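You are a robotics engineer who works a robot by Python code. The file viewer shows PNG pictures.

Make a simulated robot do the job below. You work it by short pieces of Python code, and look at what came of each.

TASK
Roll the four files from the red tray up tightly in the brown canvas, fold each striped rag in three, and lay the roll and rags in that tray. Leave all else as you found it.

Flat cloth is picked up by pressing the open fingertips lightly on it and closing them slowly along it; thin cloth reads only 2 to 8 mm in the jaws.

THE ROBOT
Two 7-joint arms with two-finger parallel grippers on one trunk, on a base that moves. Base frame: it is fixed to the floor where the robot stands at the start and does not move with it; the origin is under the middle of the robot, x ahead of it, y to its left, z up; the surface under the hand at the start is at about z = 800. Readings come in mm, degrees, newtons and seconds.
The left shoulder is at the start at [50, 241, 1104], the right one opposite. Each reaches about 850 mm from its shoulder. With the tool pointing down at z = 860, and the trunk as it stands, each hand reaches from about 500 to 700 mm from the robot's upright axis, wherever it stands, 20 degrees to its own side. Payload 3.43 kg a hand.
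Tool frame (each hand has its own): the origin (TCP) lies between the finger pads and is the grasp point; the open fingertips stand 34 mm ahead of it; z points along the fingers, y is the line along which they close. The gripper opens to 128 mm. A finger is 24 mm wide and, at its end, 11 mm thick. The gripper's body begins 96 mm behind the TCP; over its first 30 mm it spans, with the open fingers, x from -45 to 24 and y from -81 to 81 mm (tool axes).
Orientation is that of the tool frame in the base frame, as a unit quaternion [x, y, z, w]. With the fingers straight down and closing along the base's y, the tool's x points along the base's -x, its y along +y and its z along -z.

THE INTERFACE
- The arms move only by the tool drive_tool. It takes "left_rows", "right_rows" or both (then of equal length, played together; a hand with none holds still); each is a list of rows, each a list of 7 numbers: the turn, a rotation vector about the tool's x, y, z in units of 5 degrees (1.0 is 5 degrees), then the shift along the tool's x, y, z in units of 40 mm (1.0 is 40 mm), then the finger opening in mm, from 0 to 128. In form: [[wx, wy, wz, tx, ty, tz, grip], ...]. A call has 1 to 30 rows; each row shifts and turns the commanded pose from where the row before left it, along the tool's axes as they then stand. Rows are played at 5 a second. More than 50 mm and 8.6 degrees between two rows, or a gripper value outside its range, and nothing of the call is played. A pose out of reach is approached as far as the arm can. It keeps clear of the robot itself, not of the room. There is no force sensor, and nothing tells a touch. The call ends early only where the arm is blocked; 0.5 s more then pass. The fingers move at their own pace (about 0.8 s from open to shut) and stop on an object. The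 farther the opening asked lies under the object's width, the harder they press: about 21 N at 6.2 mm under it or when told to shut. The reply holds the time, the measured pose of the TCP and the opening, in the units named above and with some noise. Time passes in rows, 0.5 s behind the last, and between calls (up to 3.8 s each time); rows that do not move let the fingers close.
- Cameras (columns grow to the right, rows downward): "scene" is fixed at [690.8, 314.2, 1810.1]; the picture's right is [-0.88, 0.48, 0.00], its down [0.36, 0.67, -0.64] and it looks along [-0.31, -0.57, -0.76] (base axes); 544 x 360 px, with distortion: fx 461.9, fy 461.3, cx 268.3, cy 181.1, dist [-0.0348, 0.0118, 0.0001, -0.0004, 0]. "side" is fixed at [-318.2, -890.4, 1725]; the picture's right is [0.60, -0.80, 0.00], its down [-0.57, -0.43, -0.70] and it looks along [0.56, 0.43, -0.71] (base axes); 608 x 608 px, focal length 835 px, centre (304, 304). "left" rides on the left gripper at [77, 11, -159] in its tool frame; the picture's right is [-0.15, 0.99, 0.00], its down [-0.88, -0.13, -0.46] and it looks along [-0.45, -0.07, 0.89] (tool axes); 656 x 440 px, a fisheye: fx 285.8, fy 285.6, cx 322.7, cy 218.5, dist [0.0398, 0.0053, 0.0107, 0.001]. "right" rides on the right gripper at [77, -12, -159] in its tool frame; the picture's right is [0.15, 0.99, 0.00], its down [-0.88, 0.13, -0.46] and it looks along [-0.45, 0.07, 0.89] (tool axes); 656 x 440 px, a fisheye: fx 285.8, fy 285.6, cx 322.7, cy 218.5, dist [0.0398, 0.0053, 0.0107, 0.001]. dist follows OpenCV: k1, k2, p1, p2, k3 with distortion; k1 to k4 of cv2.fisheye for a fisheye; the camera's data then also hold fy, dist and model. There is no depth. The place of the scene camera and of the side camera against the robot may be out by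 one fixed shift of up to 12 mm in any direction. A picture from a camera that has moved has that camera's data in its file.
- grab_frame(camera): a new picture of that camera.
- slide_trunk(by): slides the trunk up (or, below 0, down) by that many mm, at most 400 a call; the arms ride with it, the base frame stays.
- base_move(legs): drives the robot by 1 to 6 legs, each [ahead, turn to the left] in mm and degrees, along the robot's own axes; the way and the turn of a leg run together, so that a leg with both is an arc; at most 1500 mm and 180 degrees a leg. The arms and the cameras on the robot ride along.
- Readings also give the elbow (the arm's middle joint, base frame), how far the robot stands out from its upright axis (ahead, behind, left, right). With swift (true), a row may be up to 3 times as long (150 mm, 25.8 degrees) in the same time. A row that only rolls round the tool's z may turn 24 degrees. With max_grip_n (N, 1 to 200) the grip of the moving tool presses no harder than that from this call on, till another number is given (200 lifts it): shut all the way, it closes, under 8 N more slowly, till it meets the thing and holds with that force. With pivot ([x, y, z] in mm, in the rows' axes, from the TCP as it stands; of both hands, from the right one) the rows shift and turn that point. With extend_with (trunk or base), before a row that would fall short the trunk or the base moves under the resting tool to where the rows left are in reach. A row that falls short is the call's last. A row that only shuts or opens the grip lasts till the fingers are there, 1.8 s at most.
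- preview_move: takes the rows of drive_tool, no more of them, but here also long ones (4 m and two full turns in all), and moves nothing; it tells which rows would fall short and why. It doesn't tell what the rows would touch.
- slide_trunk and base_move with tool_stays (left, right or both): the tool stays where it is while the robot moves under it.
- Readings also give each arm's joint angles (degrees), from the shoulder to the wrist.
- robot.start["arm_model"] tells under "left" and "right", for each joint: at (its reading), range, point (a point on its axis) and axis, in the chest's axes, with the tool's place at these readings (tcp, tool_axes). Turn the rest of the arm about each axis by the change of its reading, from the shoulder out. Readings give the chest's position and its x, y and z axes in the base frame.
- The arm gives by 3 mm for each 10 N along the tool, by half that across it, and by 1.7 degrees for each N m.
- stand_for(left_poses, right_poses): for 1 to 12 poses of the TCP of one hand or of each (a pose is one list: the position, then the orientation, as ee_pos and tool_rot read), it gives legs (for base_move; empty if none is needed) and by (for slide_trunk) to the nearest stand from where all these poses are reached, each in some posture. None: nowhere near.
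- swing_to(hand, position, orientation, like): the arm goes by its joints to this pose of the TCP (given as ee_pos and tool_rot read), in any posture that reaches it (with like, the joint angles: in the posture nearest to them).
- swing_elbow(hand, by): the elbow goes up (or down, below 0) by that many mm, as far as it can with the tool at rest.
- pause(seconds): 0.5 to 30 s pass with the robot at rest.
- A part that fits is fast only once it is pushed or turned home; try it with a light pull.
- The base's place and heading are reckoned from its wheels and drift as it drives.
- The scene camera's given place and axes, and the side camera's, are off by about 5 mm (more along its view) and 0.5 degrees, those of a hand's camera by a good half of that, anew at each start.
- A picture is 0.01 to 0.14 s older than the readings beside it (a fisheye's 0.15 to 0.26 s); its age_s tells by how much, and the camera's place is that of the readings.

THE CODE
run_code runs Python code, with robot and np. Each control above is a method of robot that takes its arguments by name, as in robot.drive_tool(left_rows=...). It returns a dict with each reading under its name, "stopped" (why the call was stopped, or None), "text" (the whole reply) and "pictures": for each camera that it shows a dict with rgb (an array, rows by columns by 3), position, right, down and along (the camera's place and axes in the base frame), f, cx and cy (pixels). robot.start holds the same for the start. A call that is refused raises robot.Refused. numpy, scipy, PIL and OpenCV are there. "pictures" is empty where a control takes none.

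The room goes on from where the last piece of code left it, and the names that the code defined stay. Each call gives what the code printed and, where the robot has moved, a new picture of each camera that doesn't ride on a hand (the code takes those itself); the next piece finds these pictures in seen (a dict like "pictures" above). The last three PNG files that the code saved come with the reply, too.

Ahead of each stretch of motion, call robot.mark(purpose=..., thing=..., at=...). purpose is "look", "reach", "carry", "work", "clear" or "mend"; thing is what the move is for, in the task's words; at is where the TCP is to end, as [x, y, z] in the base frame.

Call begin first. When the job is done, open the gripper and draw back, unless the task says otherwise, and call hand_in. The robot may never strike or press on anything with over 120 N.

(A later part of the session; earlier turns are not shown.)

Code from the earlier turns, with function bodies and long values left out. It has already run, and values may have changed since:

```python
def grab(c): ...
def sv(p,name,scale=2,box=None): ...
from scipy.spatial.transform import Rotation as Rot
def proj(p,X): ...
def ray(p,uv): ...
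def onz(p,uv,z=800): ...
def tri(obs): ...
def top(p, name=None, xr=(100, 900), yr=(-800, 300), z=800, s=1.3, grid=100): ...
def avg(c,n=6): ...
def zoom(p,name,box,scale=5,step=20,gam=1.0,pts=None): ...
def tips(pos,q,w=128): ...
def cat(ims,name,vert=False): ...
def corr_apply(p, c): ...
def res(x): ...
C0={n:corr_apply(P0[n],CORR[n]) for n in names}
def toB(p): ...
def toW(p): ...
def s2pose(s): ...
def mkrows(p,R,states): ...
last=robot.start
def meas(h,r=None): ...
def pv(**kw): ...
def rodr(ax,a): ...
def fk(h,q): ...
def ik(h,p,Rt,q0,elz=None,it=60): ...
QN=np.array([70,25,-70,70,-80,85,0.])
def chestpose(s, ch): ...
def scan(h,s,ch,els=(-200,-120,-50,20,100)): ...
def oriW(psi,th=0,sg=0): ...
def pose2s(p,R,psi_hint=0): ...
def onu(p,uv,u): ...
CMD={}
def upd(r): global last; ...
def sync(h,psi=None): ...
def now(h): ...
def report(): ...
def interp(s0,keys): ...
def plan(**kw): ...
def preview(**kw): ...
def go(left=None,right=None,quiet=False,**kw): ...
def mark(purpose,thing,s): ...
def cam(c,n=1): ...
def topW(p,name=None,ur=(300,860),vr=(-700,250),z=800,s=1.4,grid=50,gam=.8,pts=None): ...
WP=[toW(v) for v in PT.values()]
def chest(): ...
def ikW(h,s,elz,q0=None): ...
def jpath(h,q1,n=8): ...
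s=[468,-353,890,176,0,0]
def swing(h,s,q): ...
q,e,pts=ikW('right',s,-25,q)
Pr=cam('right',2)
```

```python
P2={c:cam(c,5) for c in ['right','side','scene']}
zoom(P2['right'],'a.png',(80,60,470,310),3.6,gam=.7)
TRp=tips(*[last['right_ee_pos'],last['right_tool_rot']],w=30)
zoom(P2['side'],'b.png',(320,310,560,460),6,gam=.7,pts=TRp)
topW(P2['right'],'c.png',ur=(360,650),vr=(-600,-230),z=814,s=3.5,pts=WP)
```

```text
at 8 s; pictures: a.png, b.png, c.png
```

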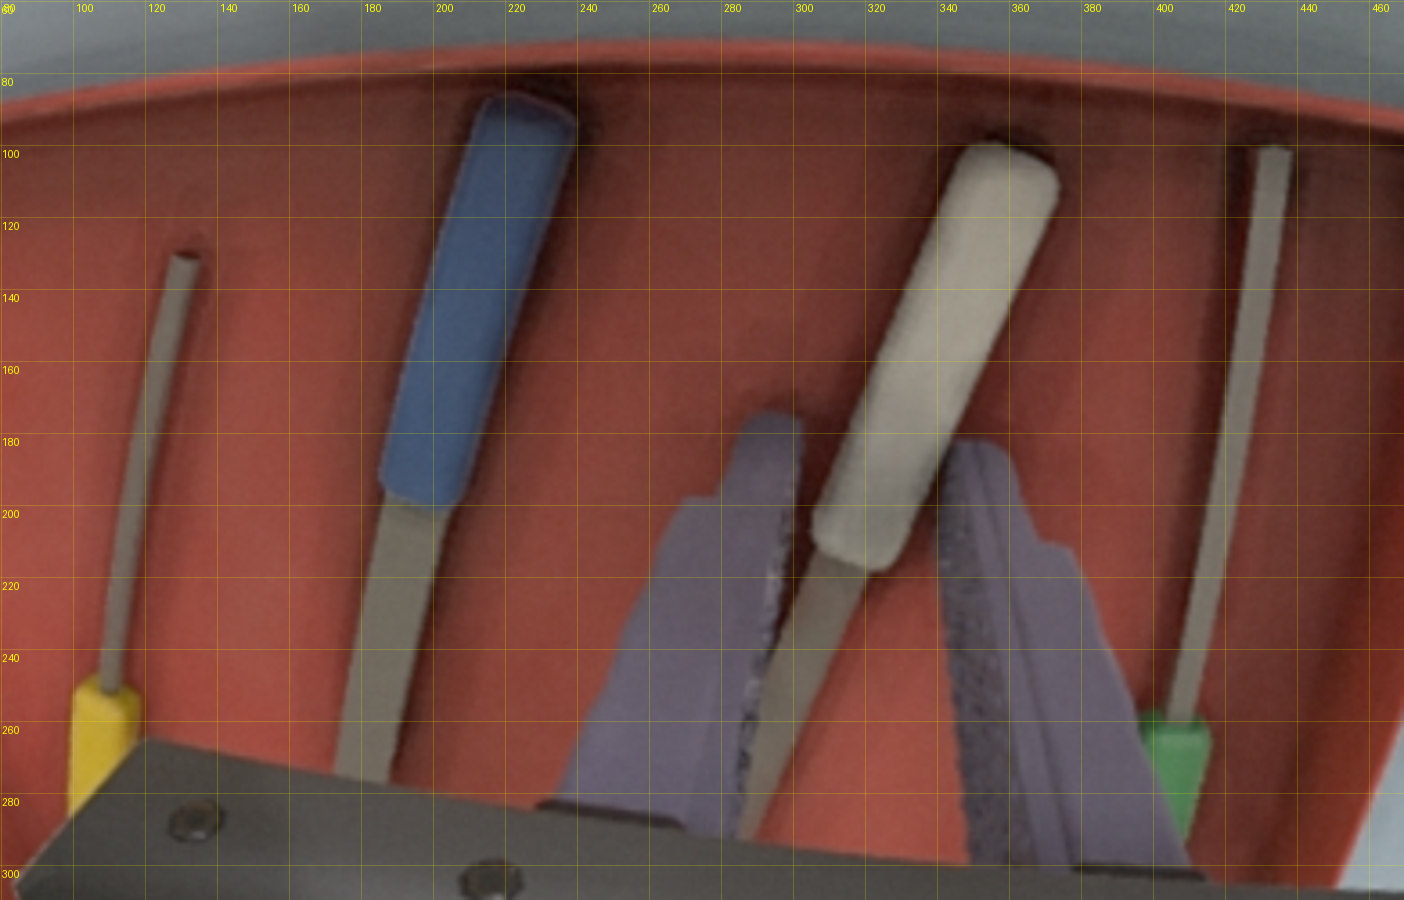

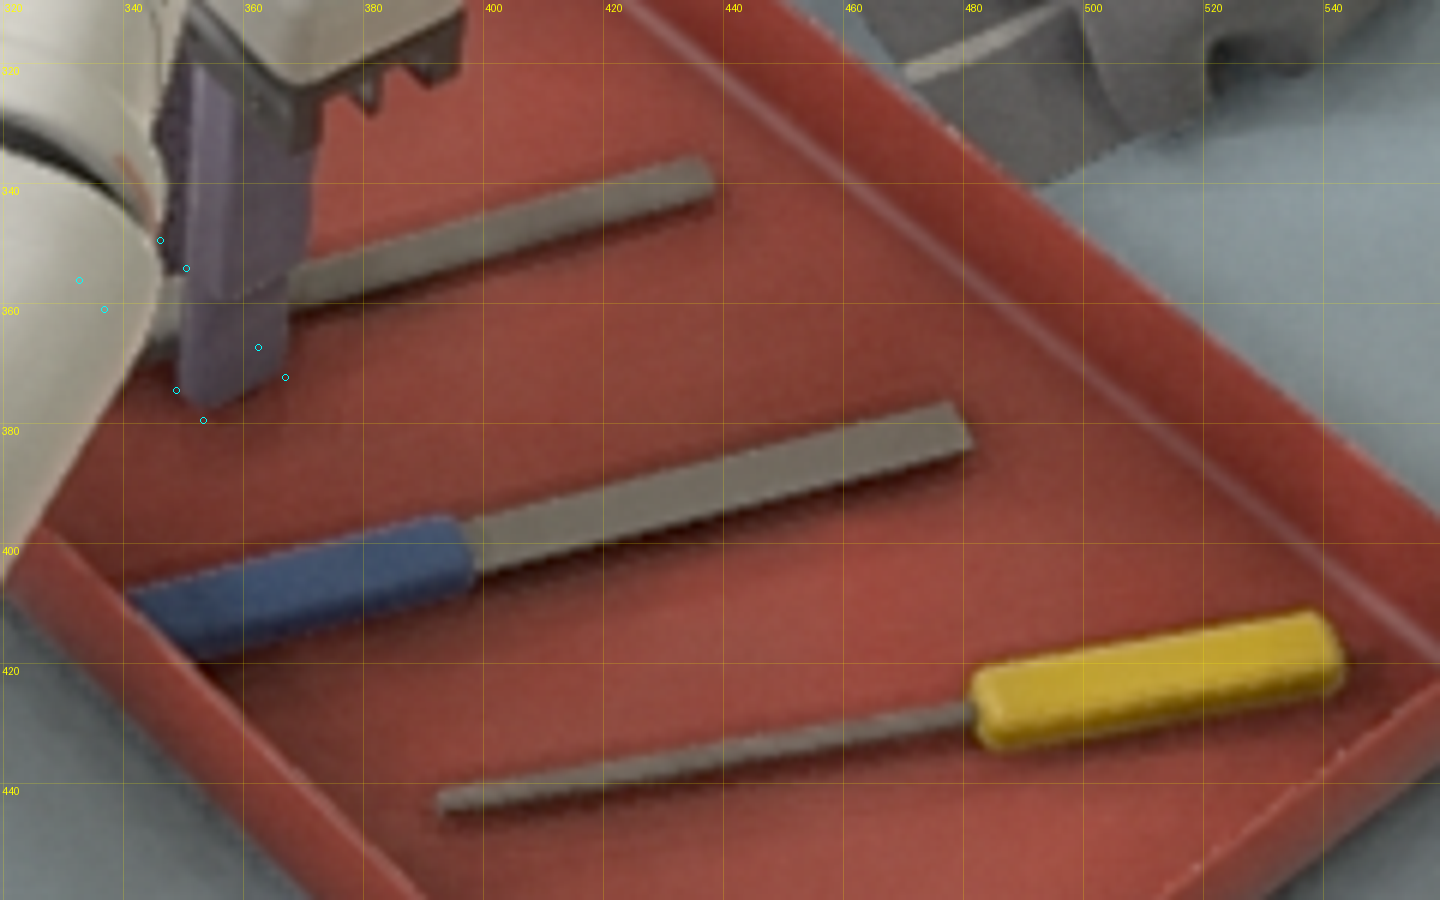

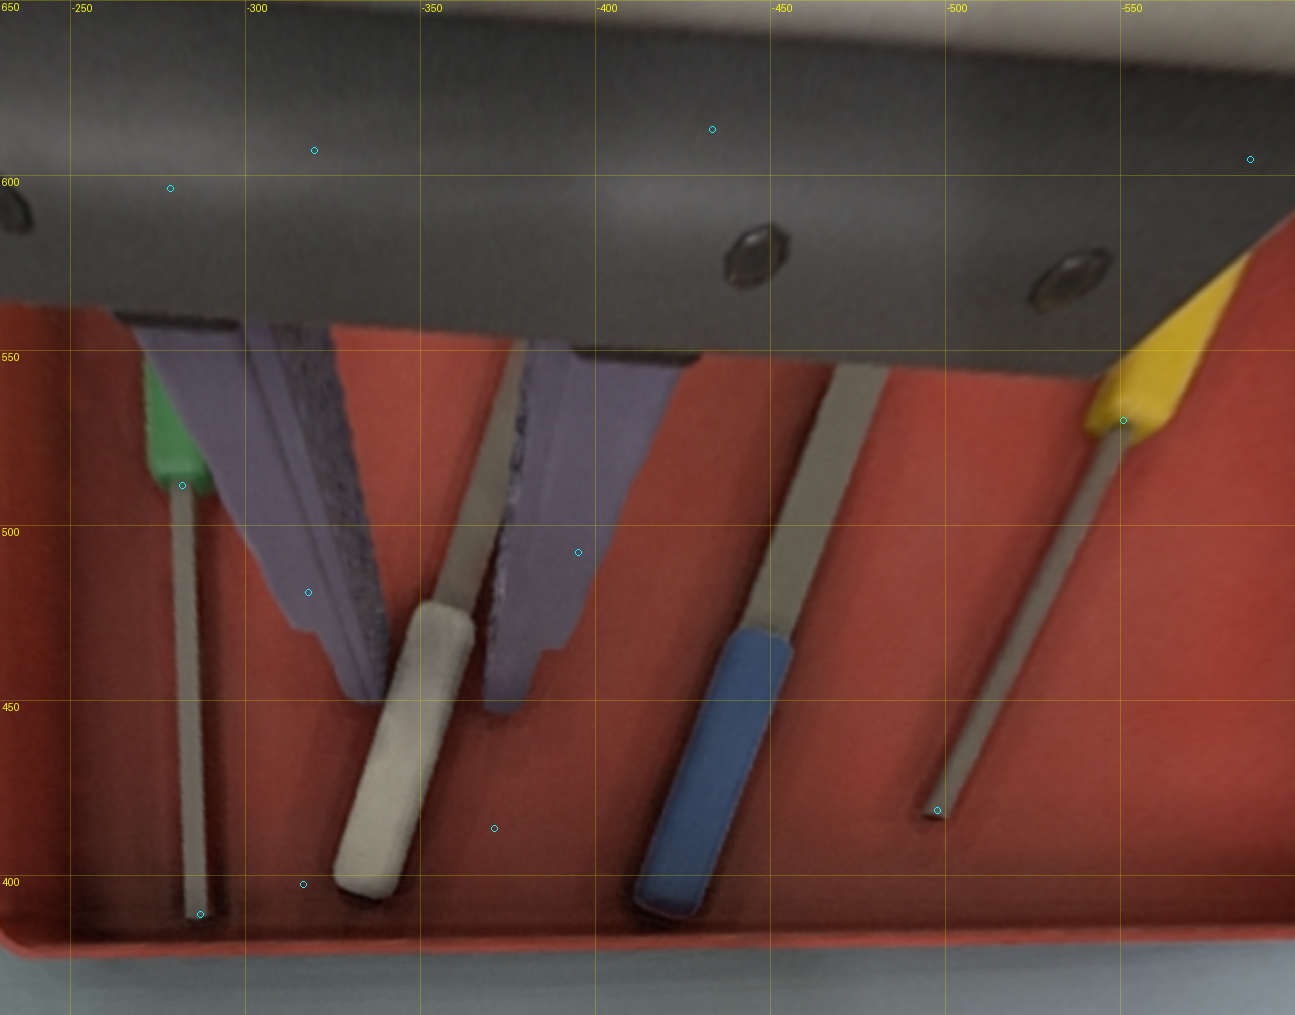

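```python
mark('carry','white file',[541,18,806,90,0,0])
r=go(right=[(3,[462,-354,808,176,0,0,11]),(2,[])],max_grip_n=15)
assert 13<last['right_gripper_width']<22
go(right=[(3,[464,-350,868,172,0,0]),(6,[510,-170,885,128,0,0]),(6,[541,18,850,90,0,0]),(2,[541,18,826,90,0,0])])
Pr=cam('right',2); sv(Pr,'b.png',2)
topW(Pr,'a.png',ur=(450,680),vr=(-200,160),z=830,s=3.5)
```

```text
left now [470.3 254.3 914.9 180.1   7.9  -0.   50.2] err [ 0.3 -0.7 -0.1  0.1 -0.1 -0.   0.2] q [ 108   60  -95  120  -84   90 -119] el [ 271.  506. 1155.]
right now [ 461.8 -354.1  808.1  175.9   -0.     0.    17.2] err [-0.2 -0.1  0.1 -0.1 -0.   0.   6.2] q [  62   71  -62  111  -98   95 -138] el [ 212. -521. 1056.]
t 10.1 stopped None chest z 1103.6
LIMIT right turn 9.0 row 6 shift 41.9 row 11
Traceback (most recent call last):
  File "code19", line 5, in <module>
    go(right=[(3,[464,-350,868,172,0,0]),(6,[510,-170,885,128,0,0]),(6,[541,18,850,90,0,0]),(2,[541,18,826,90,0,0])])
    ~~^^^^^^^^^^^^^^^^^^^^^^^^^^^^^^^^^^^^^^^^^^^^^^^^^^^^^^^^^^^^^^^^^^^^^^^^^^^^^^^^^^^^^^^^^^^^^^^^^^^^^^^^^^^^^^^
  File "code13", line 49, in go
    r=upd(robot.drive_tool(**{h+'_rows':rows[h][i:i+m] for h in rows},**kw))
          ~~~~~~~~~~~~~~~~^^^^^^^^^^^^^^^^^^^^^^^^^^^^^^^^^^^^^^^^^^^^^^^^^
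Refused: row 7 steps farther than a row can; nothing moved
at 10 s; pictures: scene, side
```

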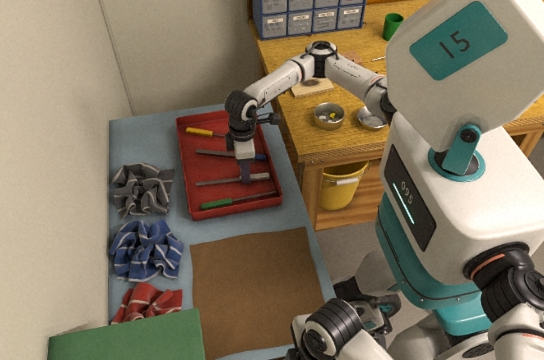

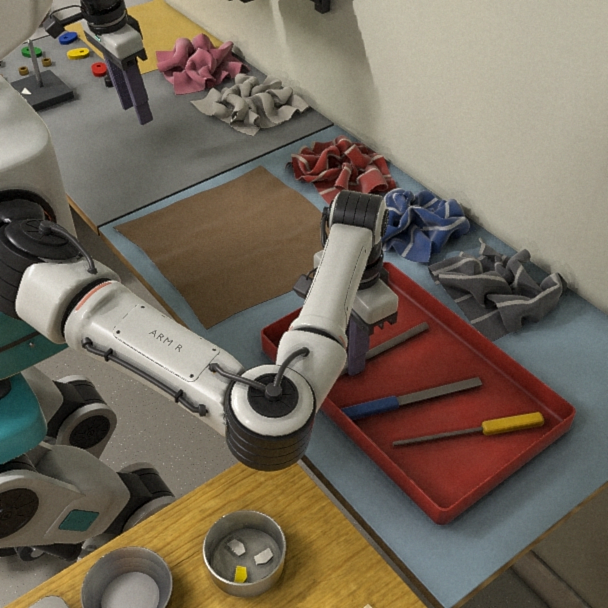

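```python
def plan(**kw):
    f=1.0
    while True:
        S={}
        for h,k in kw.items():
            if not k: continue
            T=np.round(np.cumsum([0]+[n for n,s in k])*f+1e-6).astype(int)
            S[h]=interp(CMD[h],[(max(1,int(T[i+1]-T[i])),k[i][1]) for i in range(len(k))])
        n=max(len(s) for s in S.values())
        S={h:np.vstack([s]+[s[-1:]]*(n-len(s))) for h,s in S.items()}
        rows={h:mkrows(*s2pose(CMD[h]),S[h]) for h in S}
        ok=True
        for h,r in rows.items():
            r=np.array(r); a=np.linalg.norm(r[:,:3],axis=1)*5; d=np.linalg.norm(r[:,3:6],axis=1)*40
            if a.max()>8.5 or d.max()>49.5: ok=False
        if ok:
            if f>1: print('stretched',round(f,2))
            return S,rows,n
        f+=.05
go(right=[(3,[464,-350,868,172,0,0]),(6,[510,-170,885,128,0,0]),(6,[541,18,850,90,0,0]),(2,[541,18,826,90,0,0])])
Pr=cam('right',2); sv(Pr,'b.png',2)
topW(Pr,'a.png',ur=(450,680),vr=(-200,160),z=830,s=3.5)
```

```text
stretched 1.1
left now [470.3 254.3 914.9 180.1   7.9  -0.   50.2] err [ 0.3 -0.7 -0.1  0.1 -0.1 -0.   0.2] q [ 110   60  -97  120  -83   90 -119] el [ 270.  506. 1158.]
right now [541.5  18.1 825.3  90.2  -0.2  -0.   17.2] err [ 0.5  0.1 -0.7  0.2 -0.2 -0.   6.2] q [ 84   7 -82  76 -98  96 -22] el [ 412. -252. 1070.]
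t 14.3 stopped None chest z 1101.8
at 14 s; pictures: scene, side, b.png, a.png
```

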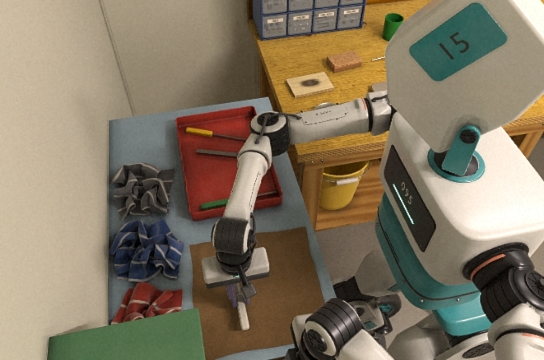

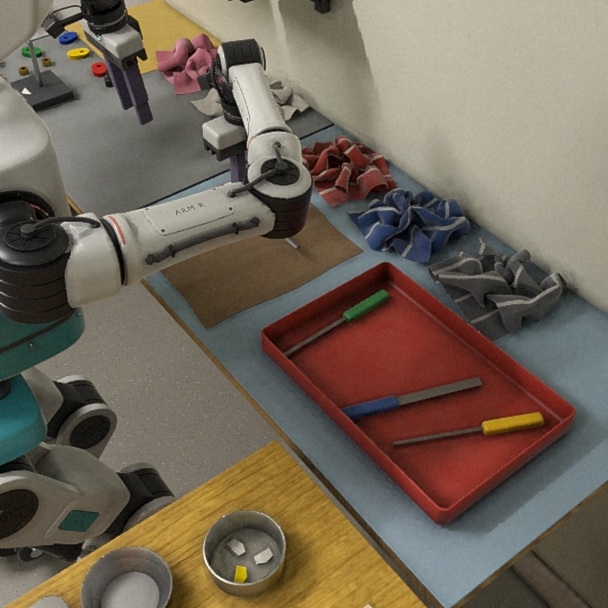

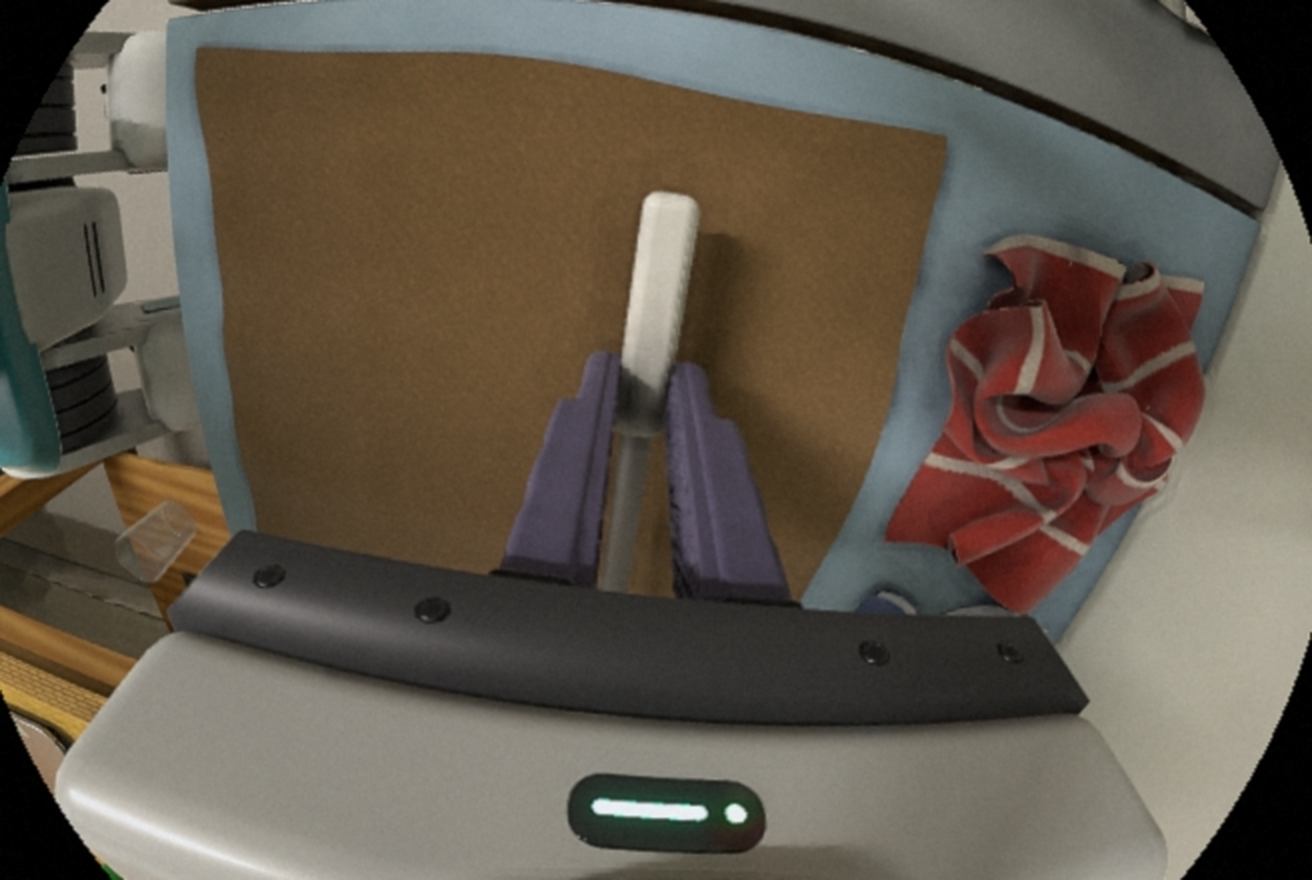

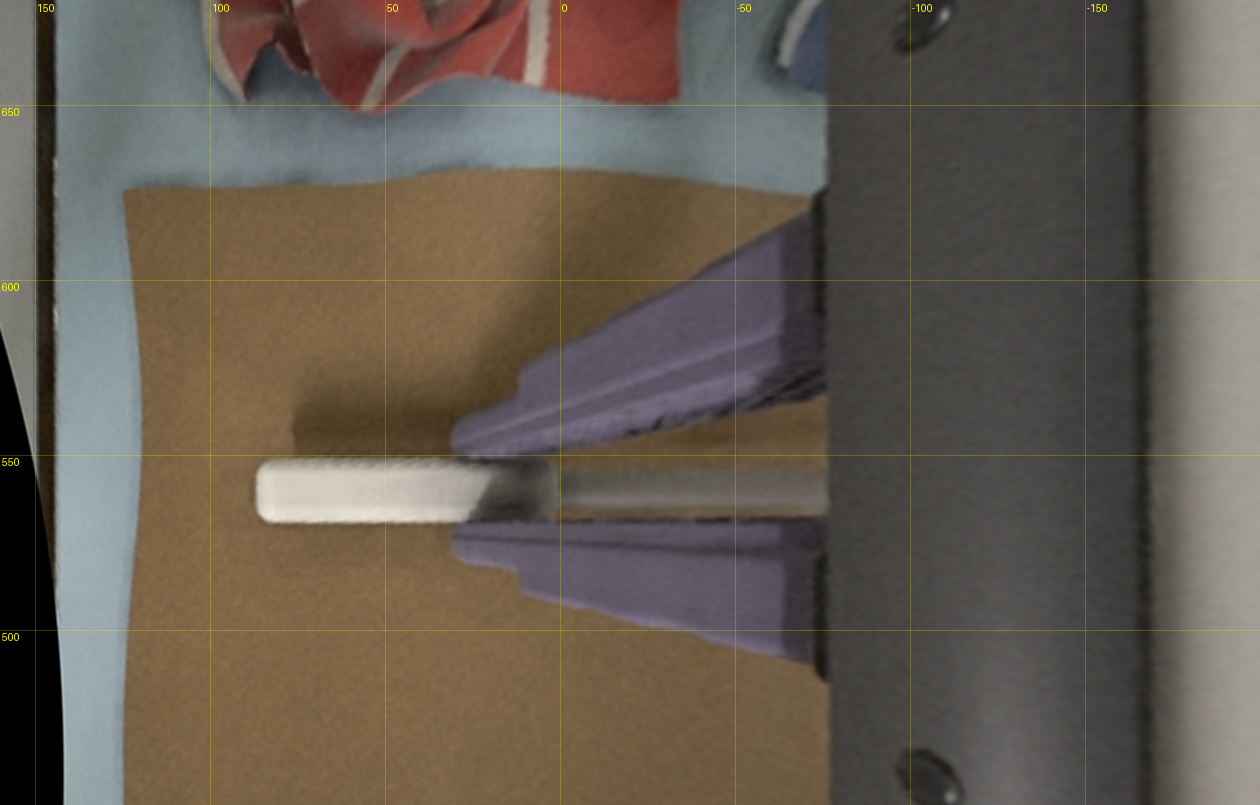

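```python
go(right=[(3,[541,18,805,90,0,0]),(1,[]),(2,[None]*6+[30])])
mark('reach','blue file',[450.5,-442,810,161,0,0])
go(right=[(3,[539,10,860,93,0,0,40]),(6,[495,-220,890,130,0,0,40]),(6,[450.5,-442,858,161,0,0,40])])
Pr=cam('right',2)
topW(Pr,'a.png',ur=(360,650),vr=(-620,-250),z=814,s=3.5,pts=[[450.5,-442]])
Pl=cam('left',2);sv(Pl,'b.png',2)
```

```text
left now [470.3 254.3 914.9 180.1   7.9  -0.   50.2] err [ 0.3 -0.7 -0.1  0.1 -0.1 -0.   0.2] q [ 110   60  -97  120  -83   90 -119] el [ 270.  506. 1158.]
right now [541.7  18.  805.1  90.2  -0.2   0.1  30.4] err [ 0.7  0.   0.1  0.2 -0.2  0.1  0.4] q [ 82   7 -83  76 -99  94 -22] el [ 411. -252. 1060.]
t 16.0 stopped None chest z 1101.8
stretched 1.1
left now [470.3 254.3 914.9 180.1   7.9  -0.   50.2] err [ 0.3 -0.7 -0.1  0.1 -0.1 -0.   0.2] q [ 109   60  -97  120  -83   90 -119] el [ 270.  506. 1159.]
right now [ 449.9 -442.3  857.7  161.    -0.1    0.1   40.2] err [-0.6 -0.3 -0.3 -0.  -0.1  0.1  0.2] q [  80   82  -75  104  -90   96 -139] el [ 166. -537. 1098.]
t 20.0 stopped None chest z 1103.0
at 20 s; pictures: scene, side, a.png, b.png
```

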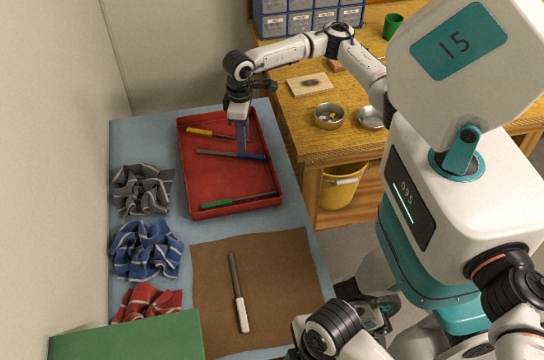

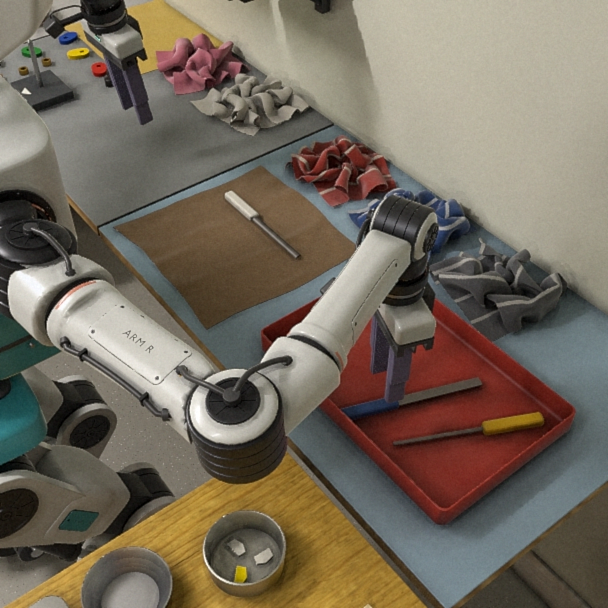

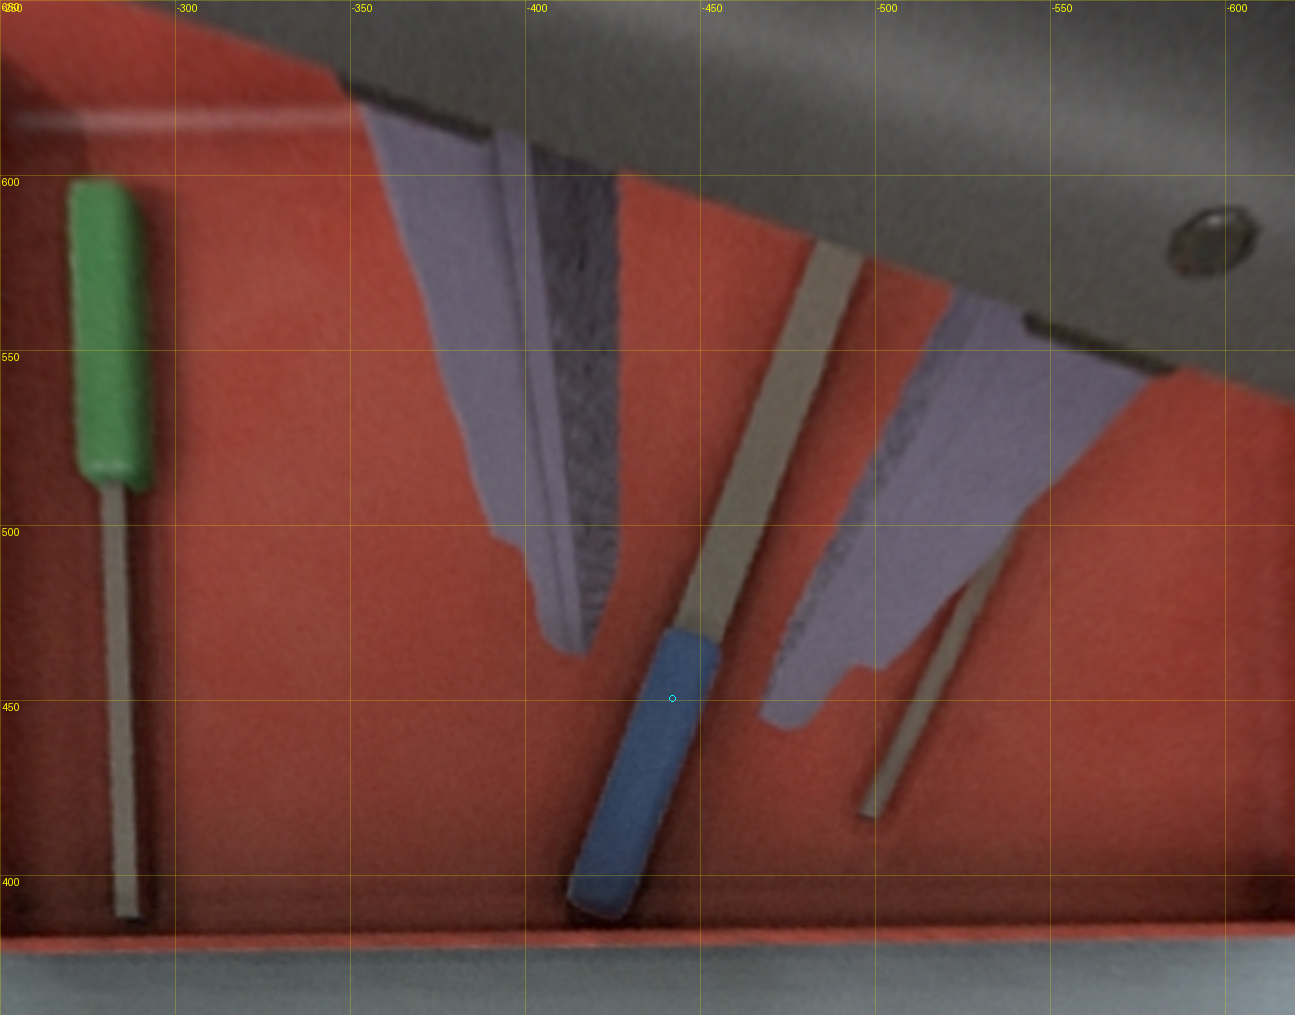

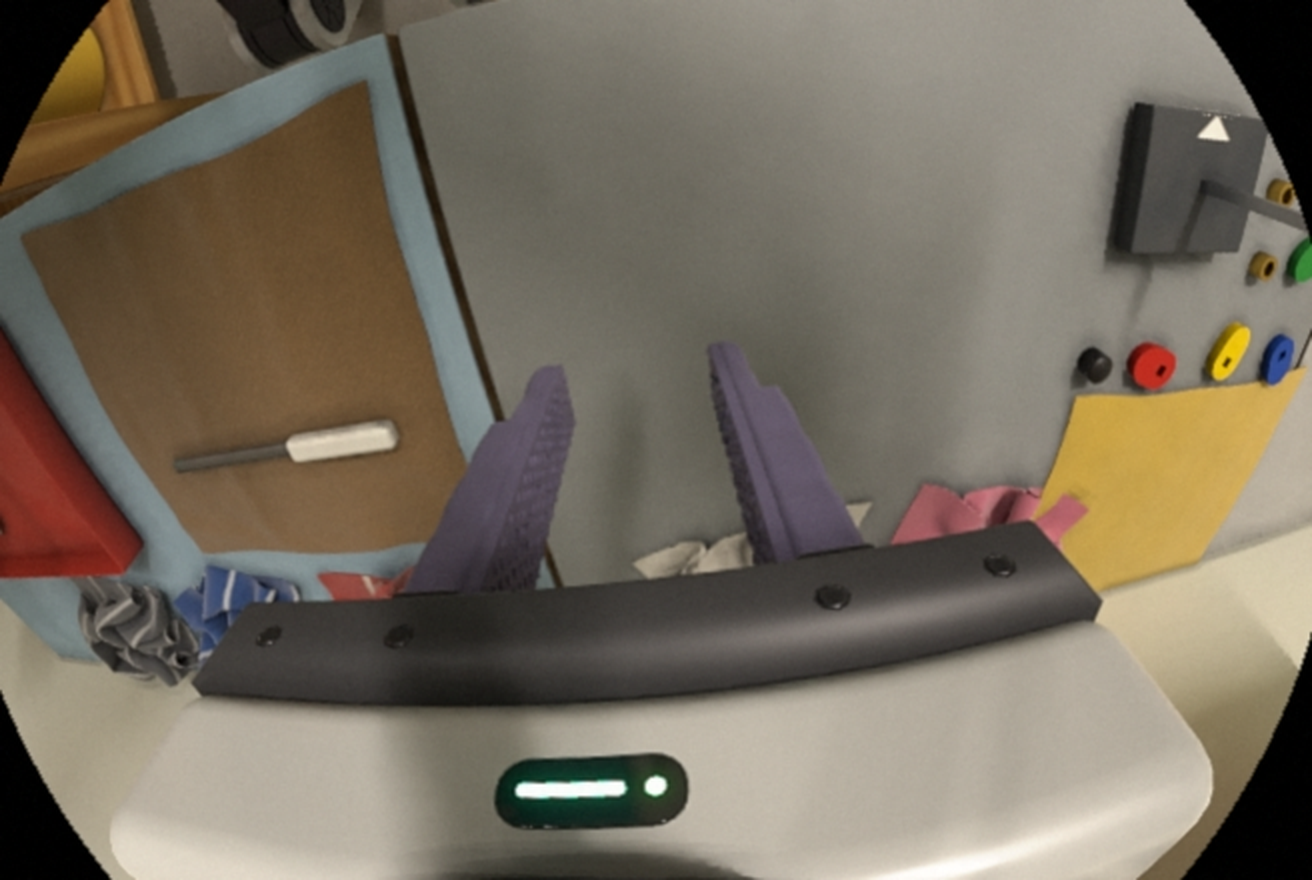

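```python
go(right=[(4,[450.5,-442,809.5,161,0,0,40]),(1,[]),(4,[None]*6+[11]),(2,[])],quiet=True)
print(last['right_gripper_width']); assert 13<last['right_gripper_width']<22
mark('carry','blue file',[520,19,811,90,25,0])
go(right=[(3,[456,-438,868,159,0,0]),(7,[495,-220,888,124,10,0]),(6,[517,19,850,90,25,0]),(2,[518,19,830,90,25,0])])
Pr=cam('right',2); sv(Pr,'b.png',2)
topW(Pr,'a.png',ur=(450,680),vr=(-200,160),z=810,s=3.5)
```

```text
17.4
stretched 1.1
left now [470.3 254.5 914.8 180.1   7.9  -0.   50.2] err [ 0.3 -0.5 -0.2  0.1 -0.1 -0.   0.2] q [ 109   60  -97  120  -83   90 -119] el [ 270.  506. 1159.]
right now [517.7  19.5 829.8  89.9  25.    0.2  17.4] err [-0.3  0.5 -0.2 -0.1  0.   0.2  6.4] q [  81   13  -87  108 -123   95    3] el [ 407. -282. 1058.]
t 27.8 stopped None chest z 1103.0
at 28 s; pictures: scene, side, b.png, a.png
```

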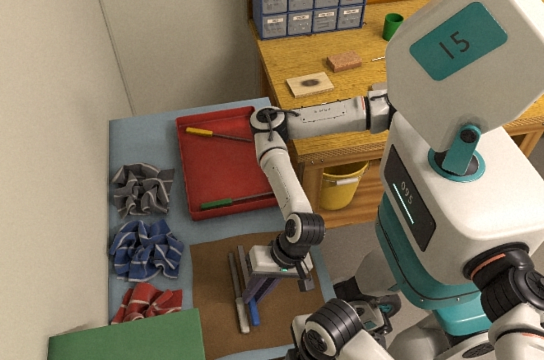

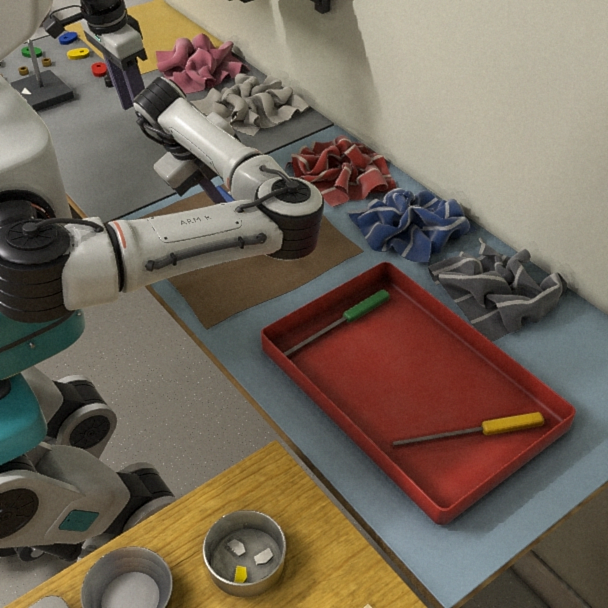

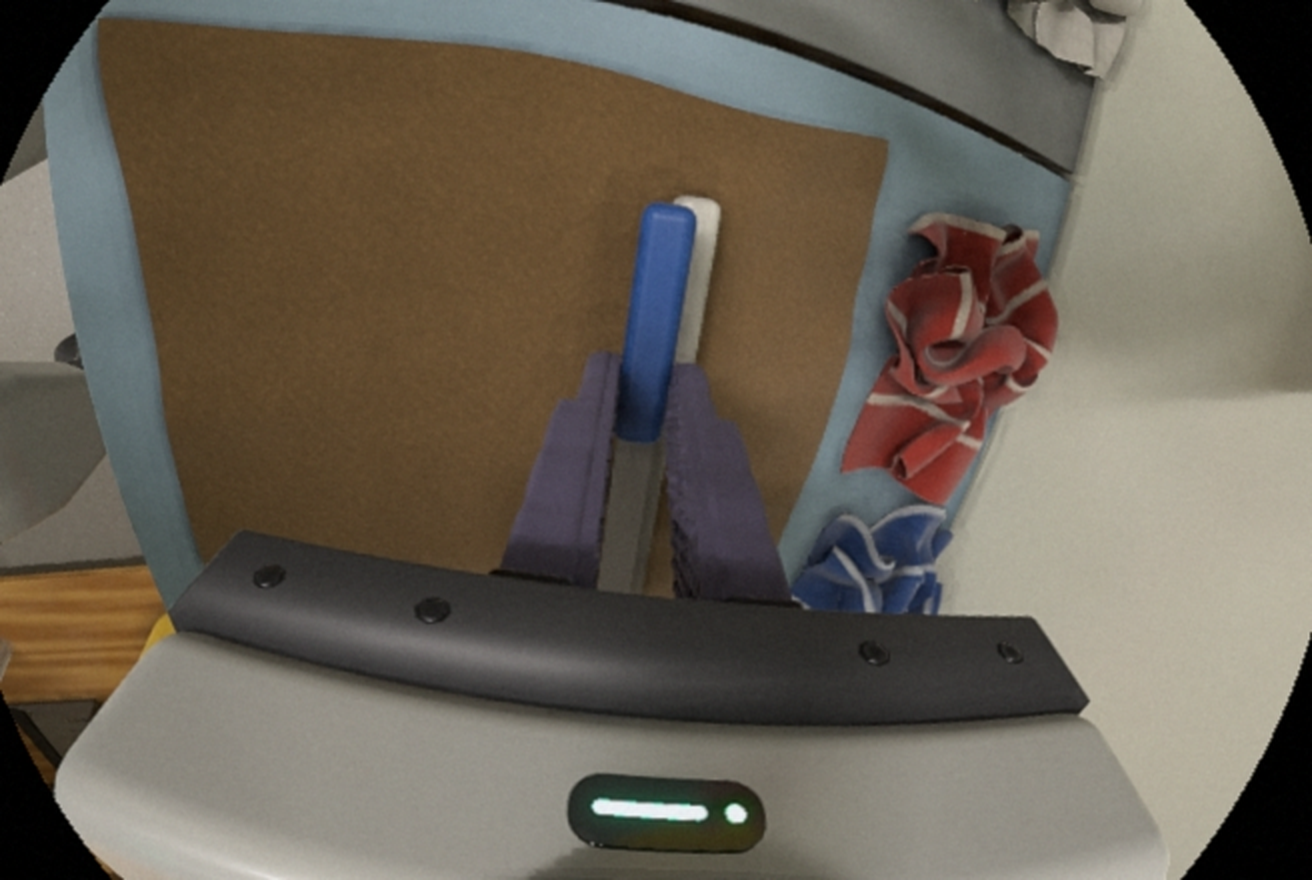

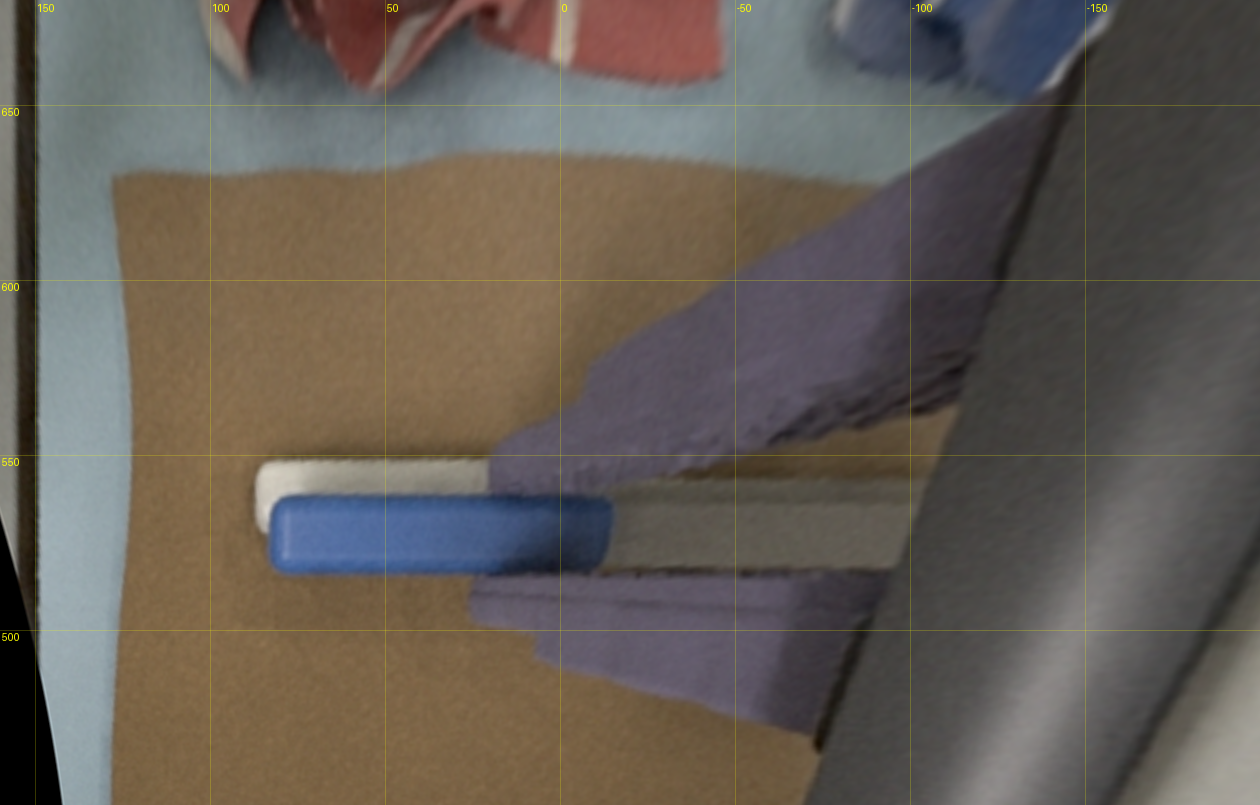

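```python
cat([topW(cam('left',2),None,ur=(490,660),vr=(-190,150),z=811,s=3.5,grid=20),topW(cam('scene',3),None,ur=(490,660),vr=(-190,150),z=811,s=3.5,grid=20)],'a.png',True)
```

```text
at 28 s; pictures: a.png
```

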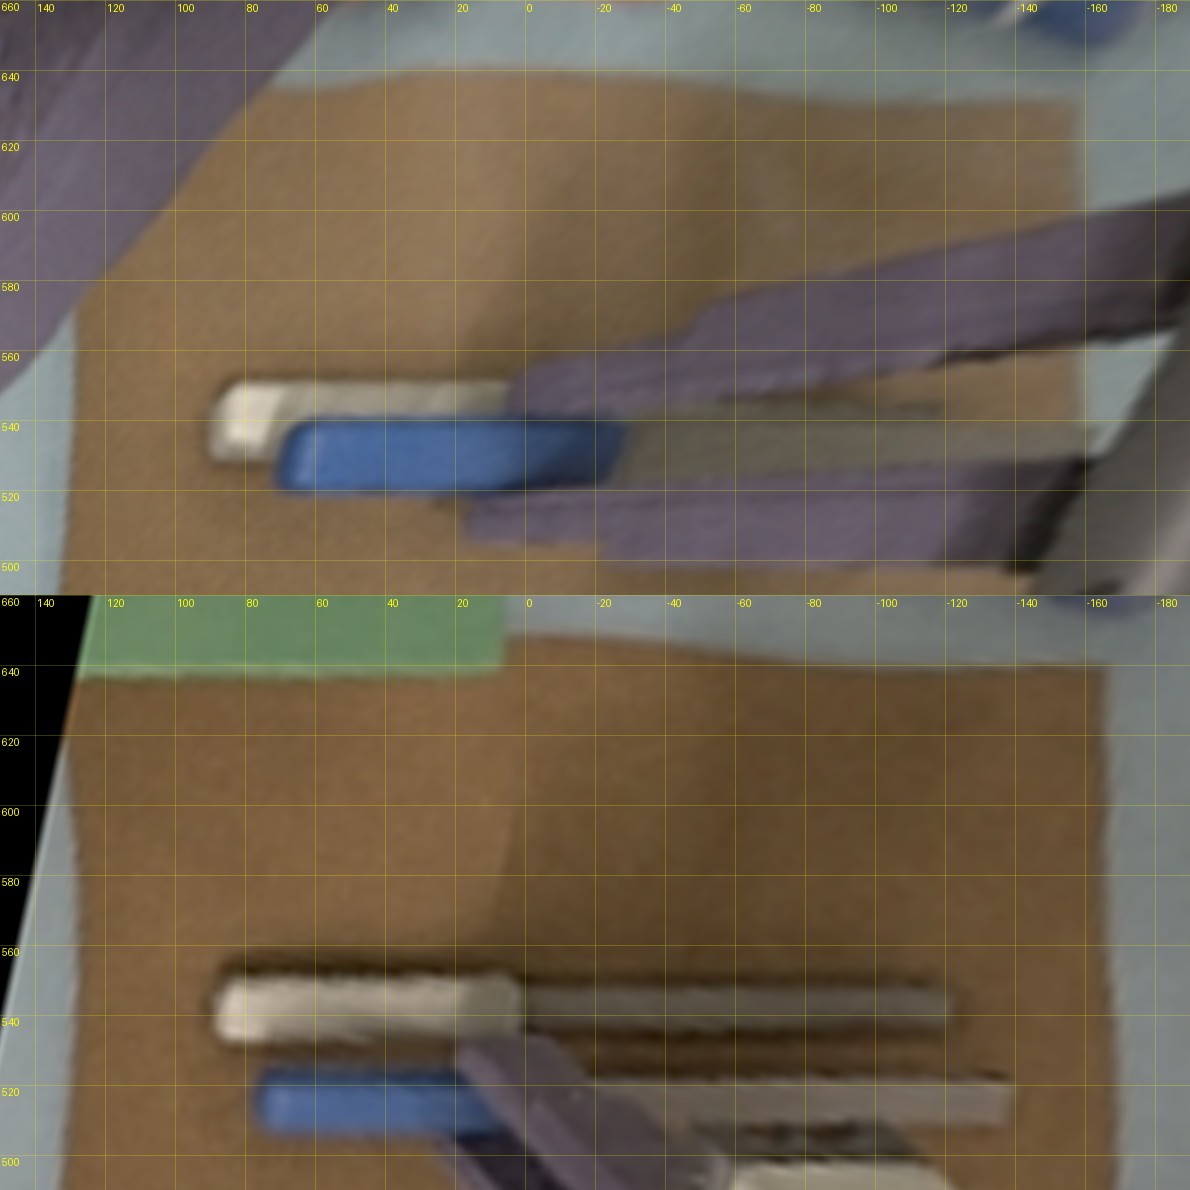

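```python
go(right=[(3,[522,20,813,90,25,0]),(1,[]),(2,[None]*6+[27])],quiet=True)
mark('reach','green file',[533,-281.4,809,182,0,0])
go(right=[(3,[506,14,855,92,23,0,28]),(6,[515,-150,885,138,10,0,28]),(6,[533,-281.4,860,182,0,0,28])])
Pr=cam('right',2)
topW(Pr,'a.png',ur=(400,650),vr=(-400,-200),z=814,s=4,pts=[[533,-281.4]],grid=20)
cat([topW(cam('left',2),None,ur=(490,660),vr=(-190,150),z=811,s=3.5,grid=20),topW(cam('scene',3),None,ur=(490,660),vr=(-190,150),z=811,s=3.5,grid=20)],'b.png',True)
```

```text
stretched 1.3
left now [470.4 254.4 914.9 180.1   7.9  -0.   50.2] err [ 0.4 -0.6 -0.1  0.1 -0.1 -0.   0.2] q [ 109   60  -97  120  -83   90 -119] el [ 270.  506. 1159.]
right now [ 532.8 -281.8  859.3  182.    -0.2   -0.1   27.4] err [-0.2 -0.4 -0.7 -0.  -0.2 -0.1 -0.6] q [  86   54  -79   97  -92   98 -139] el [ 303. -471. 1091.]
t 33.6 stopped None chest z 1103.0
at 34 s; pictures: scene, side, a.png, b.png
```

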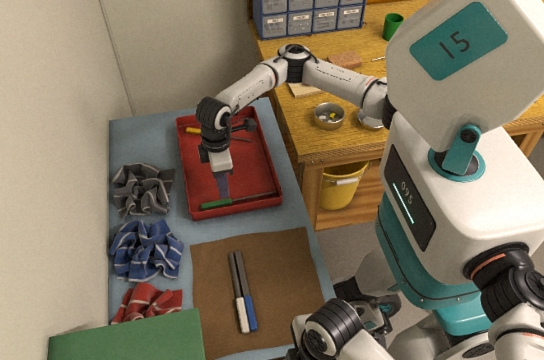

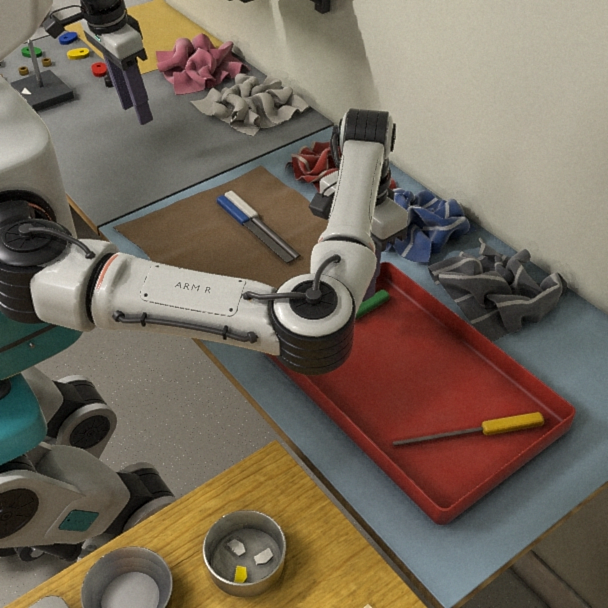

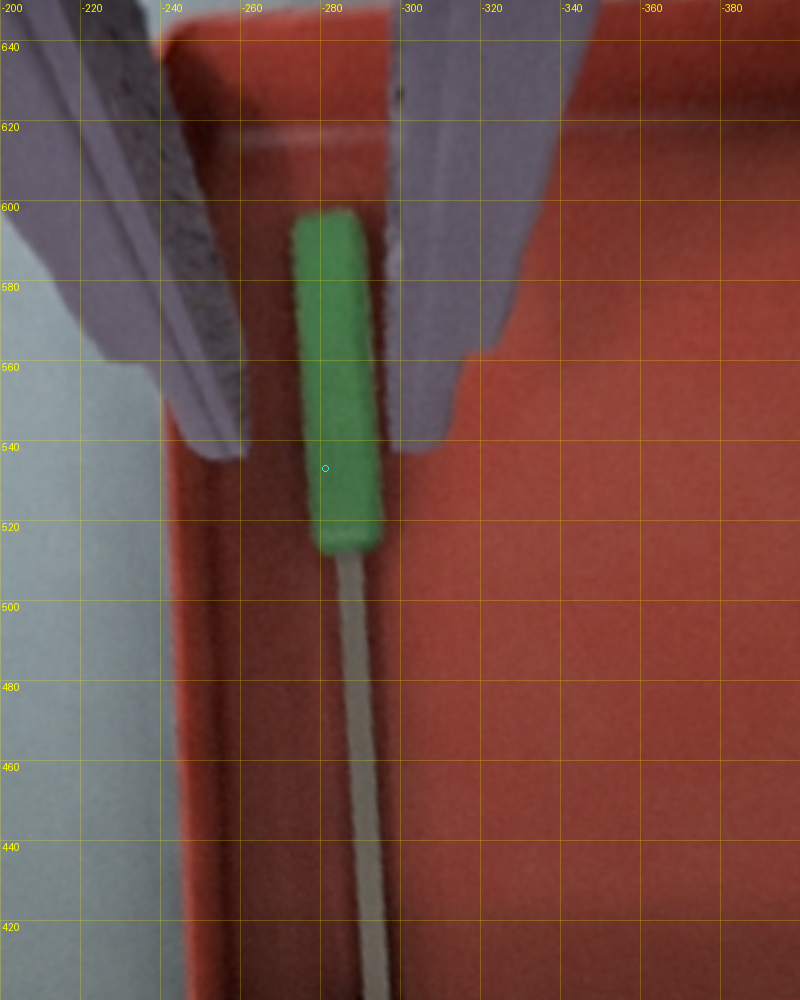

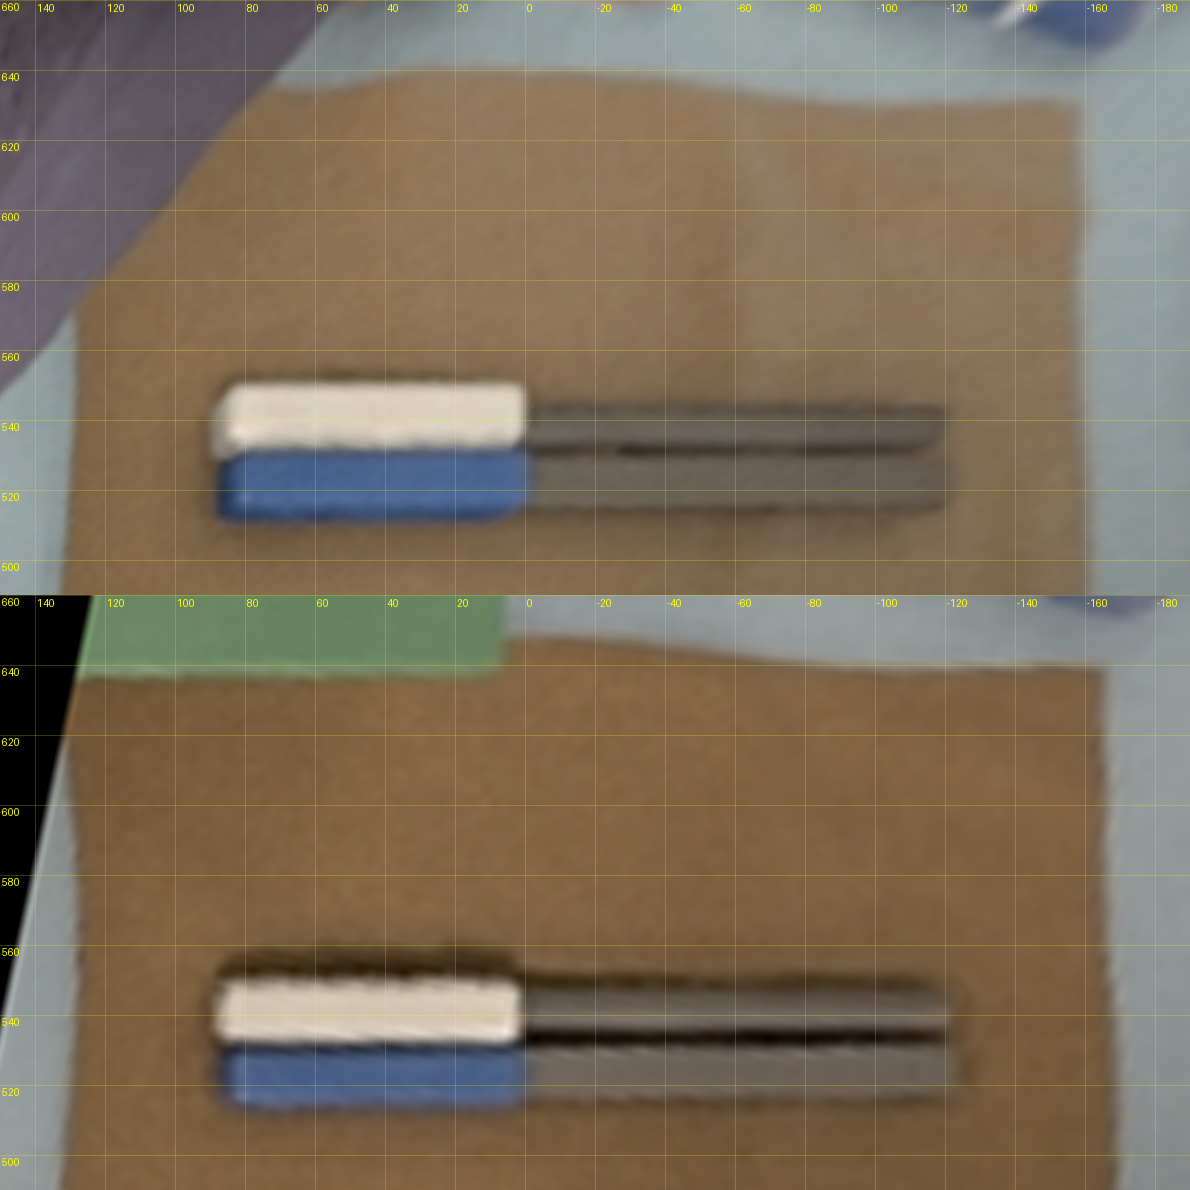

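```python
r=robot.grab_frame(camera='right'); print(r['text']); 
Pr=cam('right',2)
topW(Pr,'a.png',ur=(400,650),vr=(-400,-200),z=814,s=4,pts=[[533,-281.4]],grid=20)
cat([topW(C0['scene'],None,ur=(360,650),vr=(-650,-220),z=840,s=2.5,grid=20),topW(cam('scene',3),None,ur=(360,650),vr=(-650,-220),z=840,s=2.5,grid=20)],'b.png',True)
```

```text
taken
at 34 s; pictures: a.png, b.png
```

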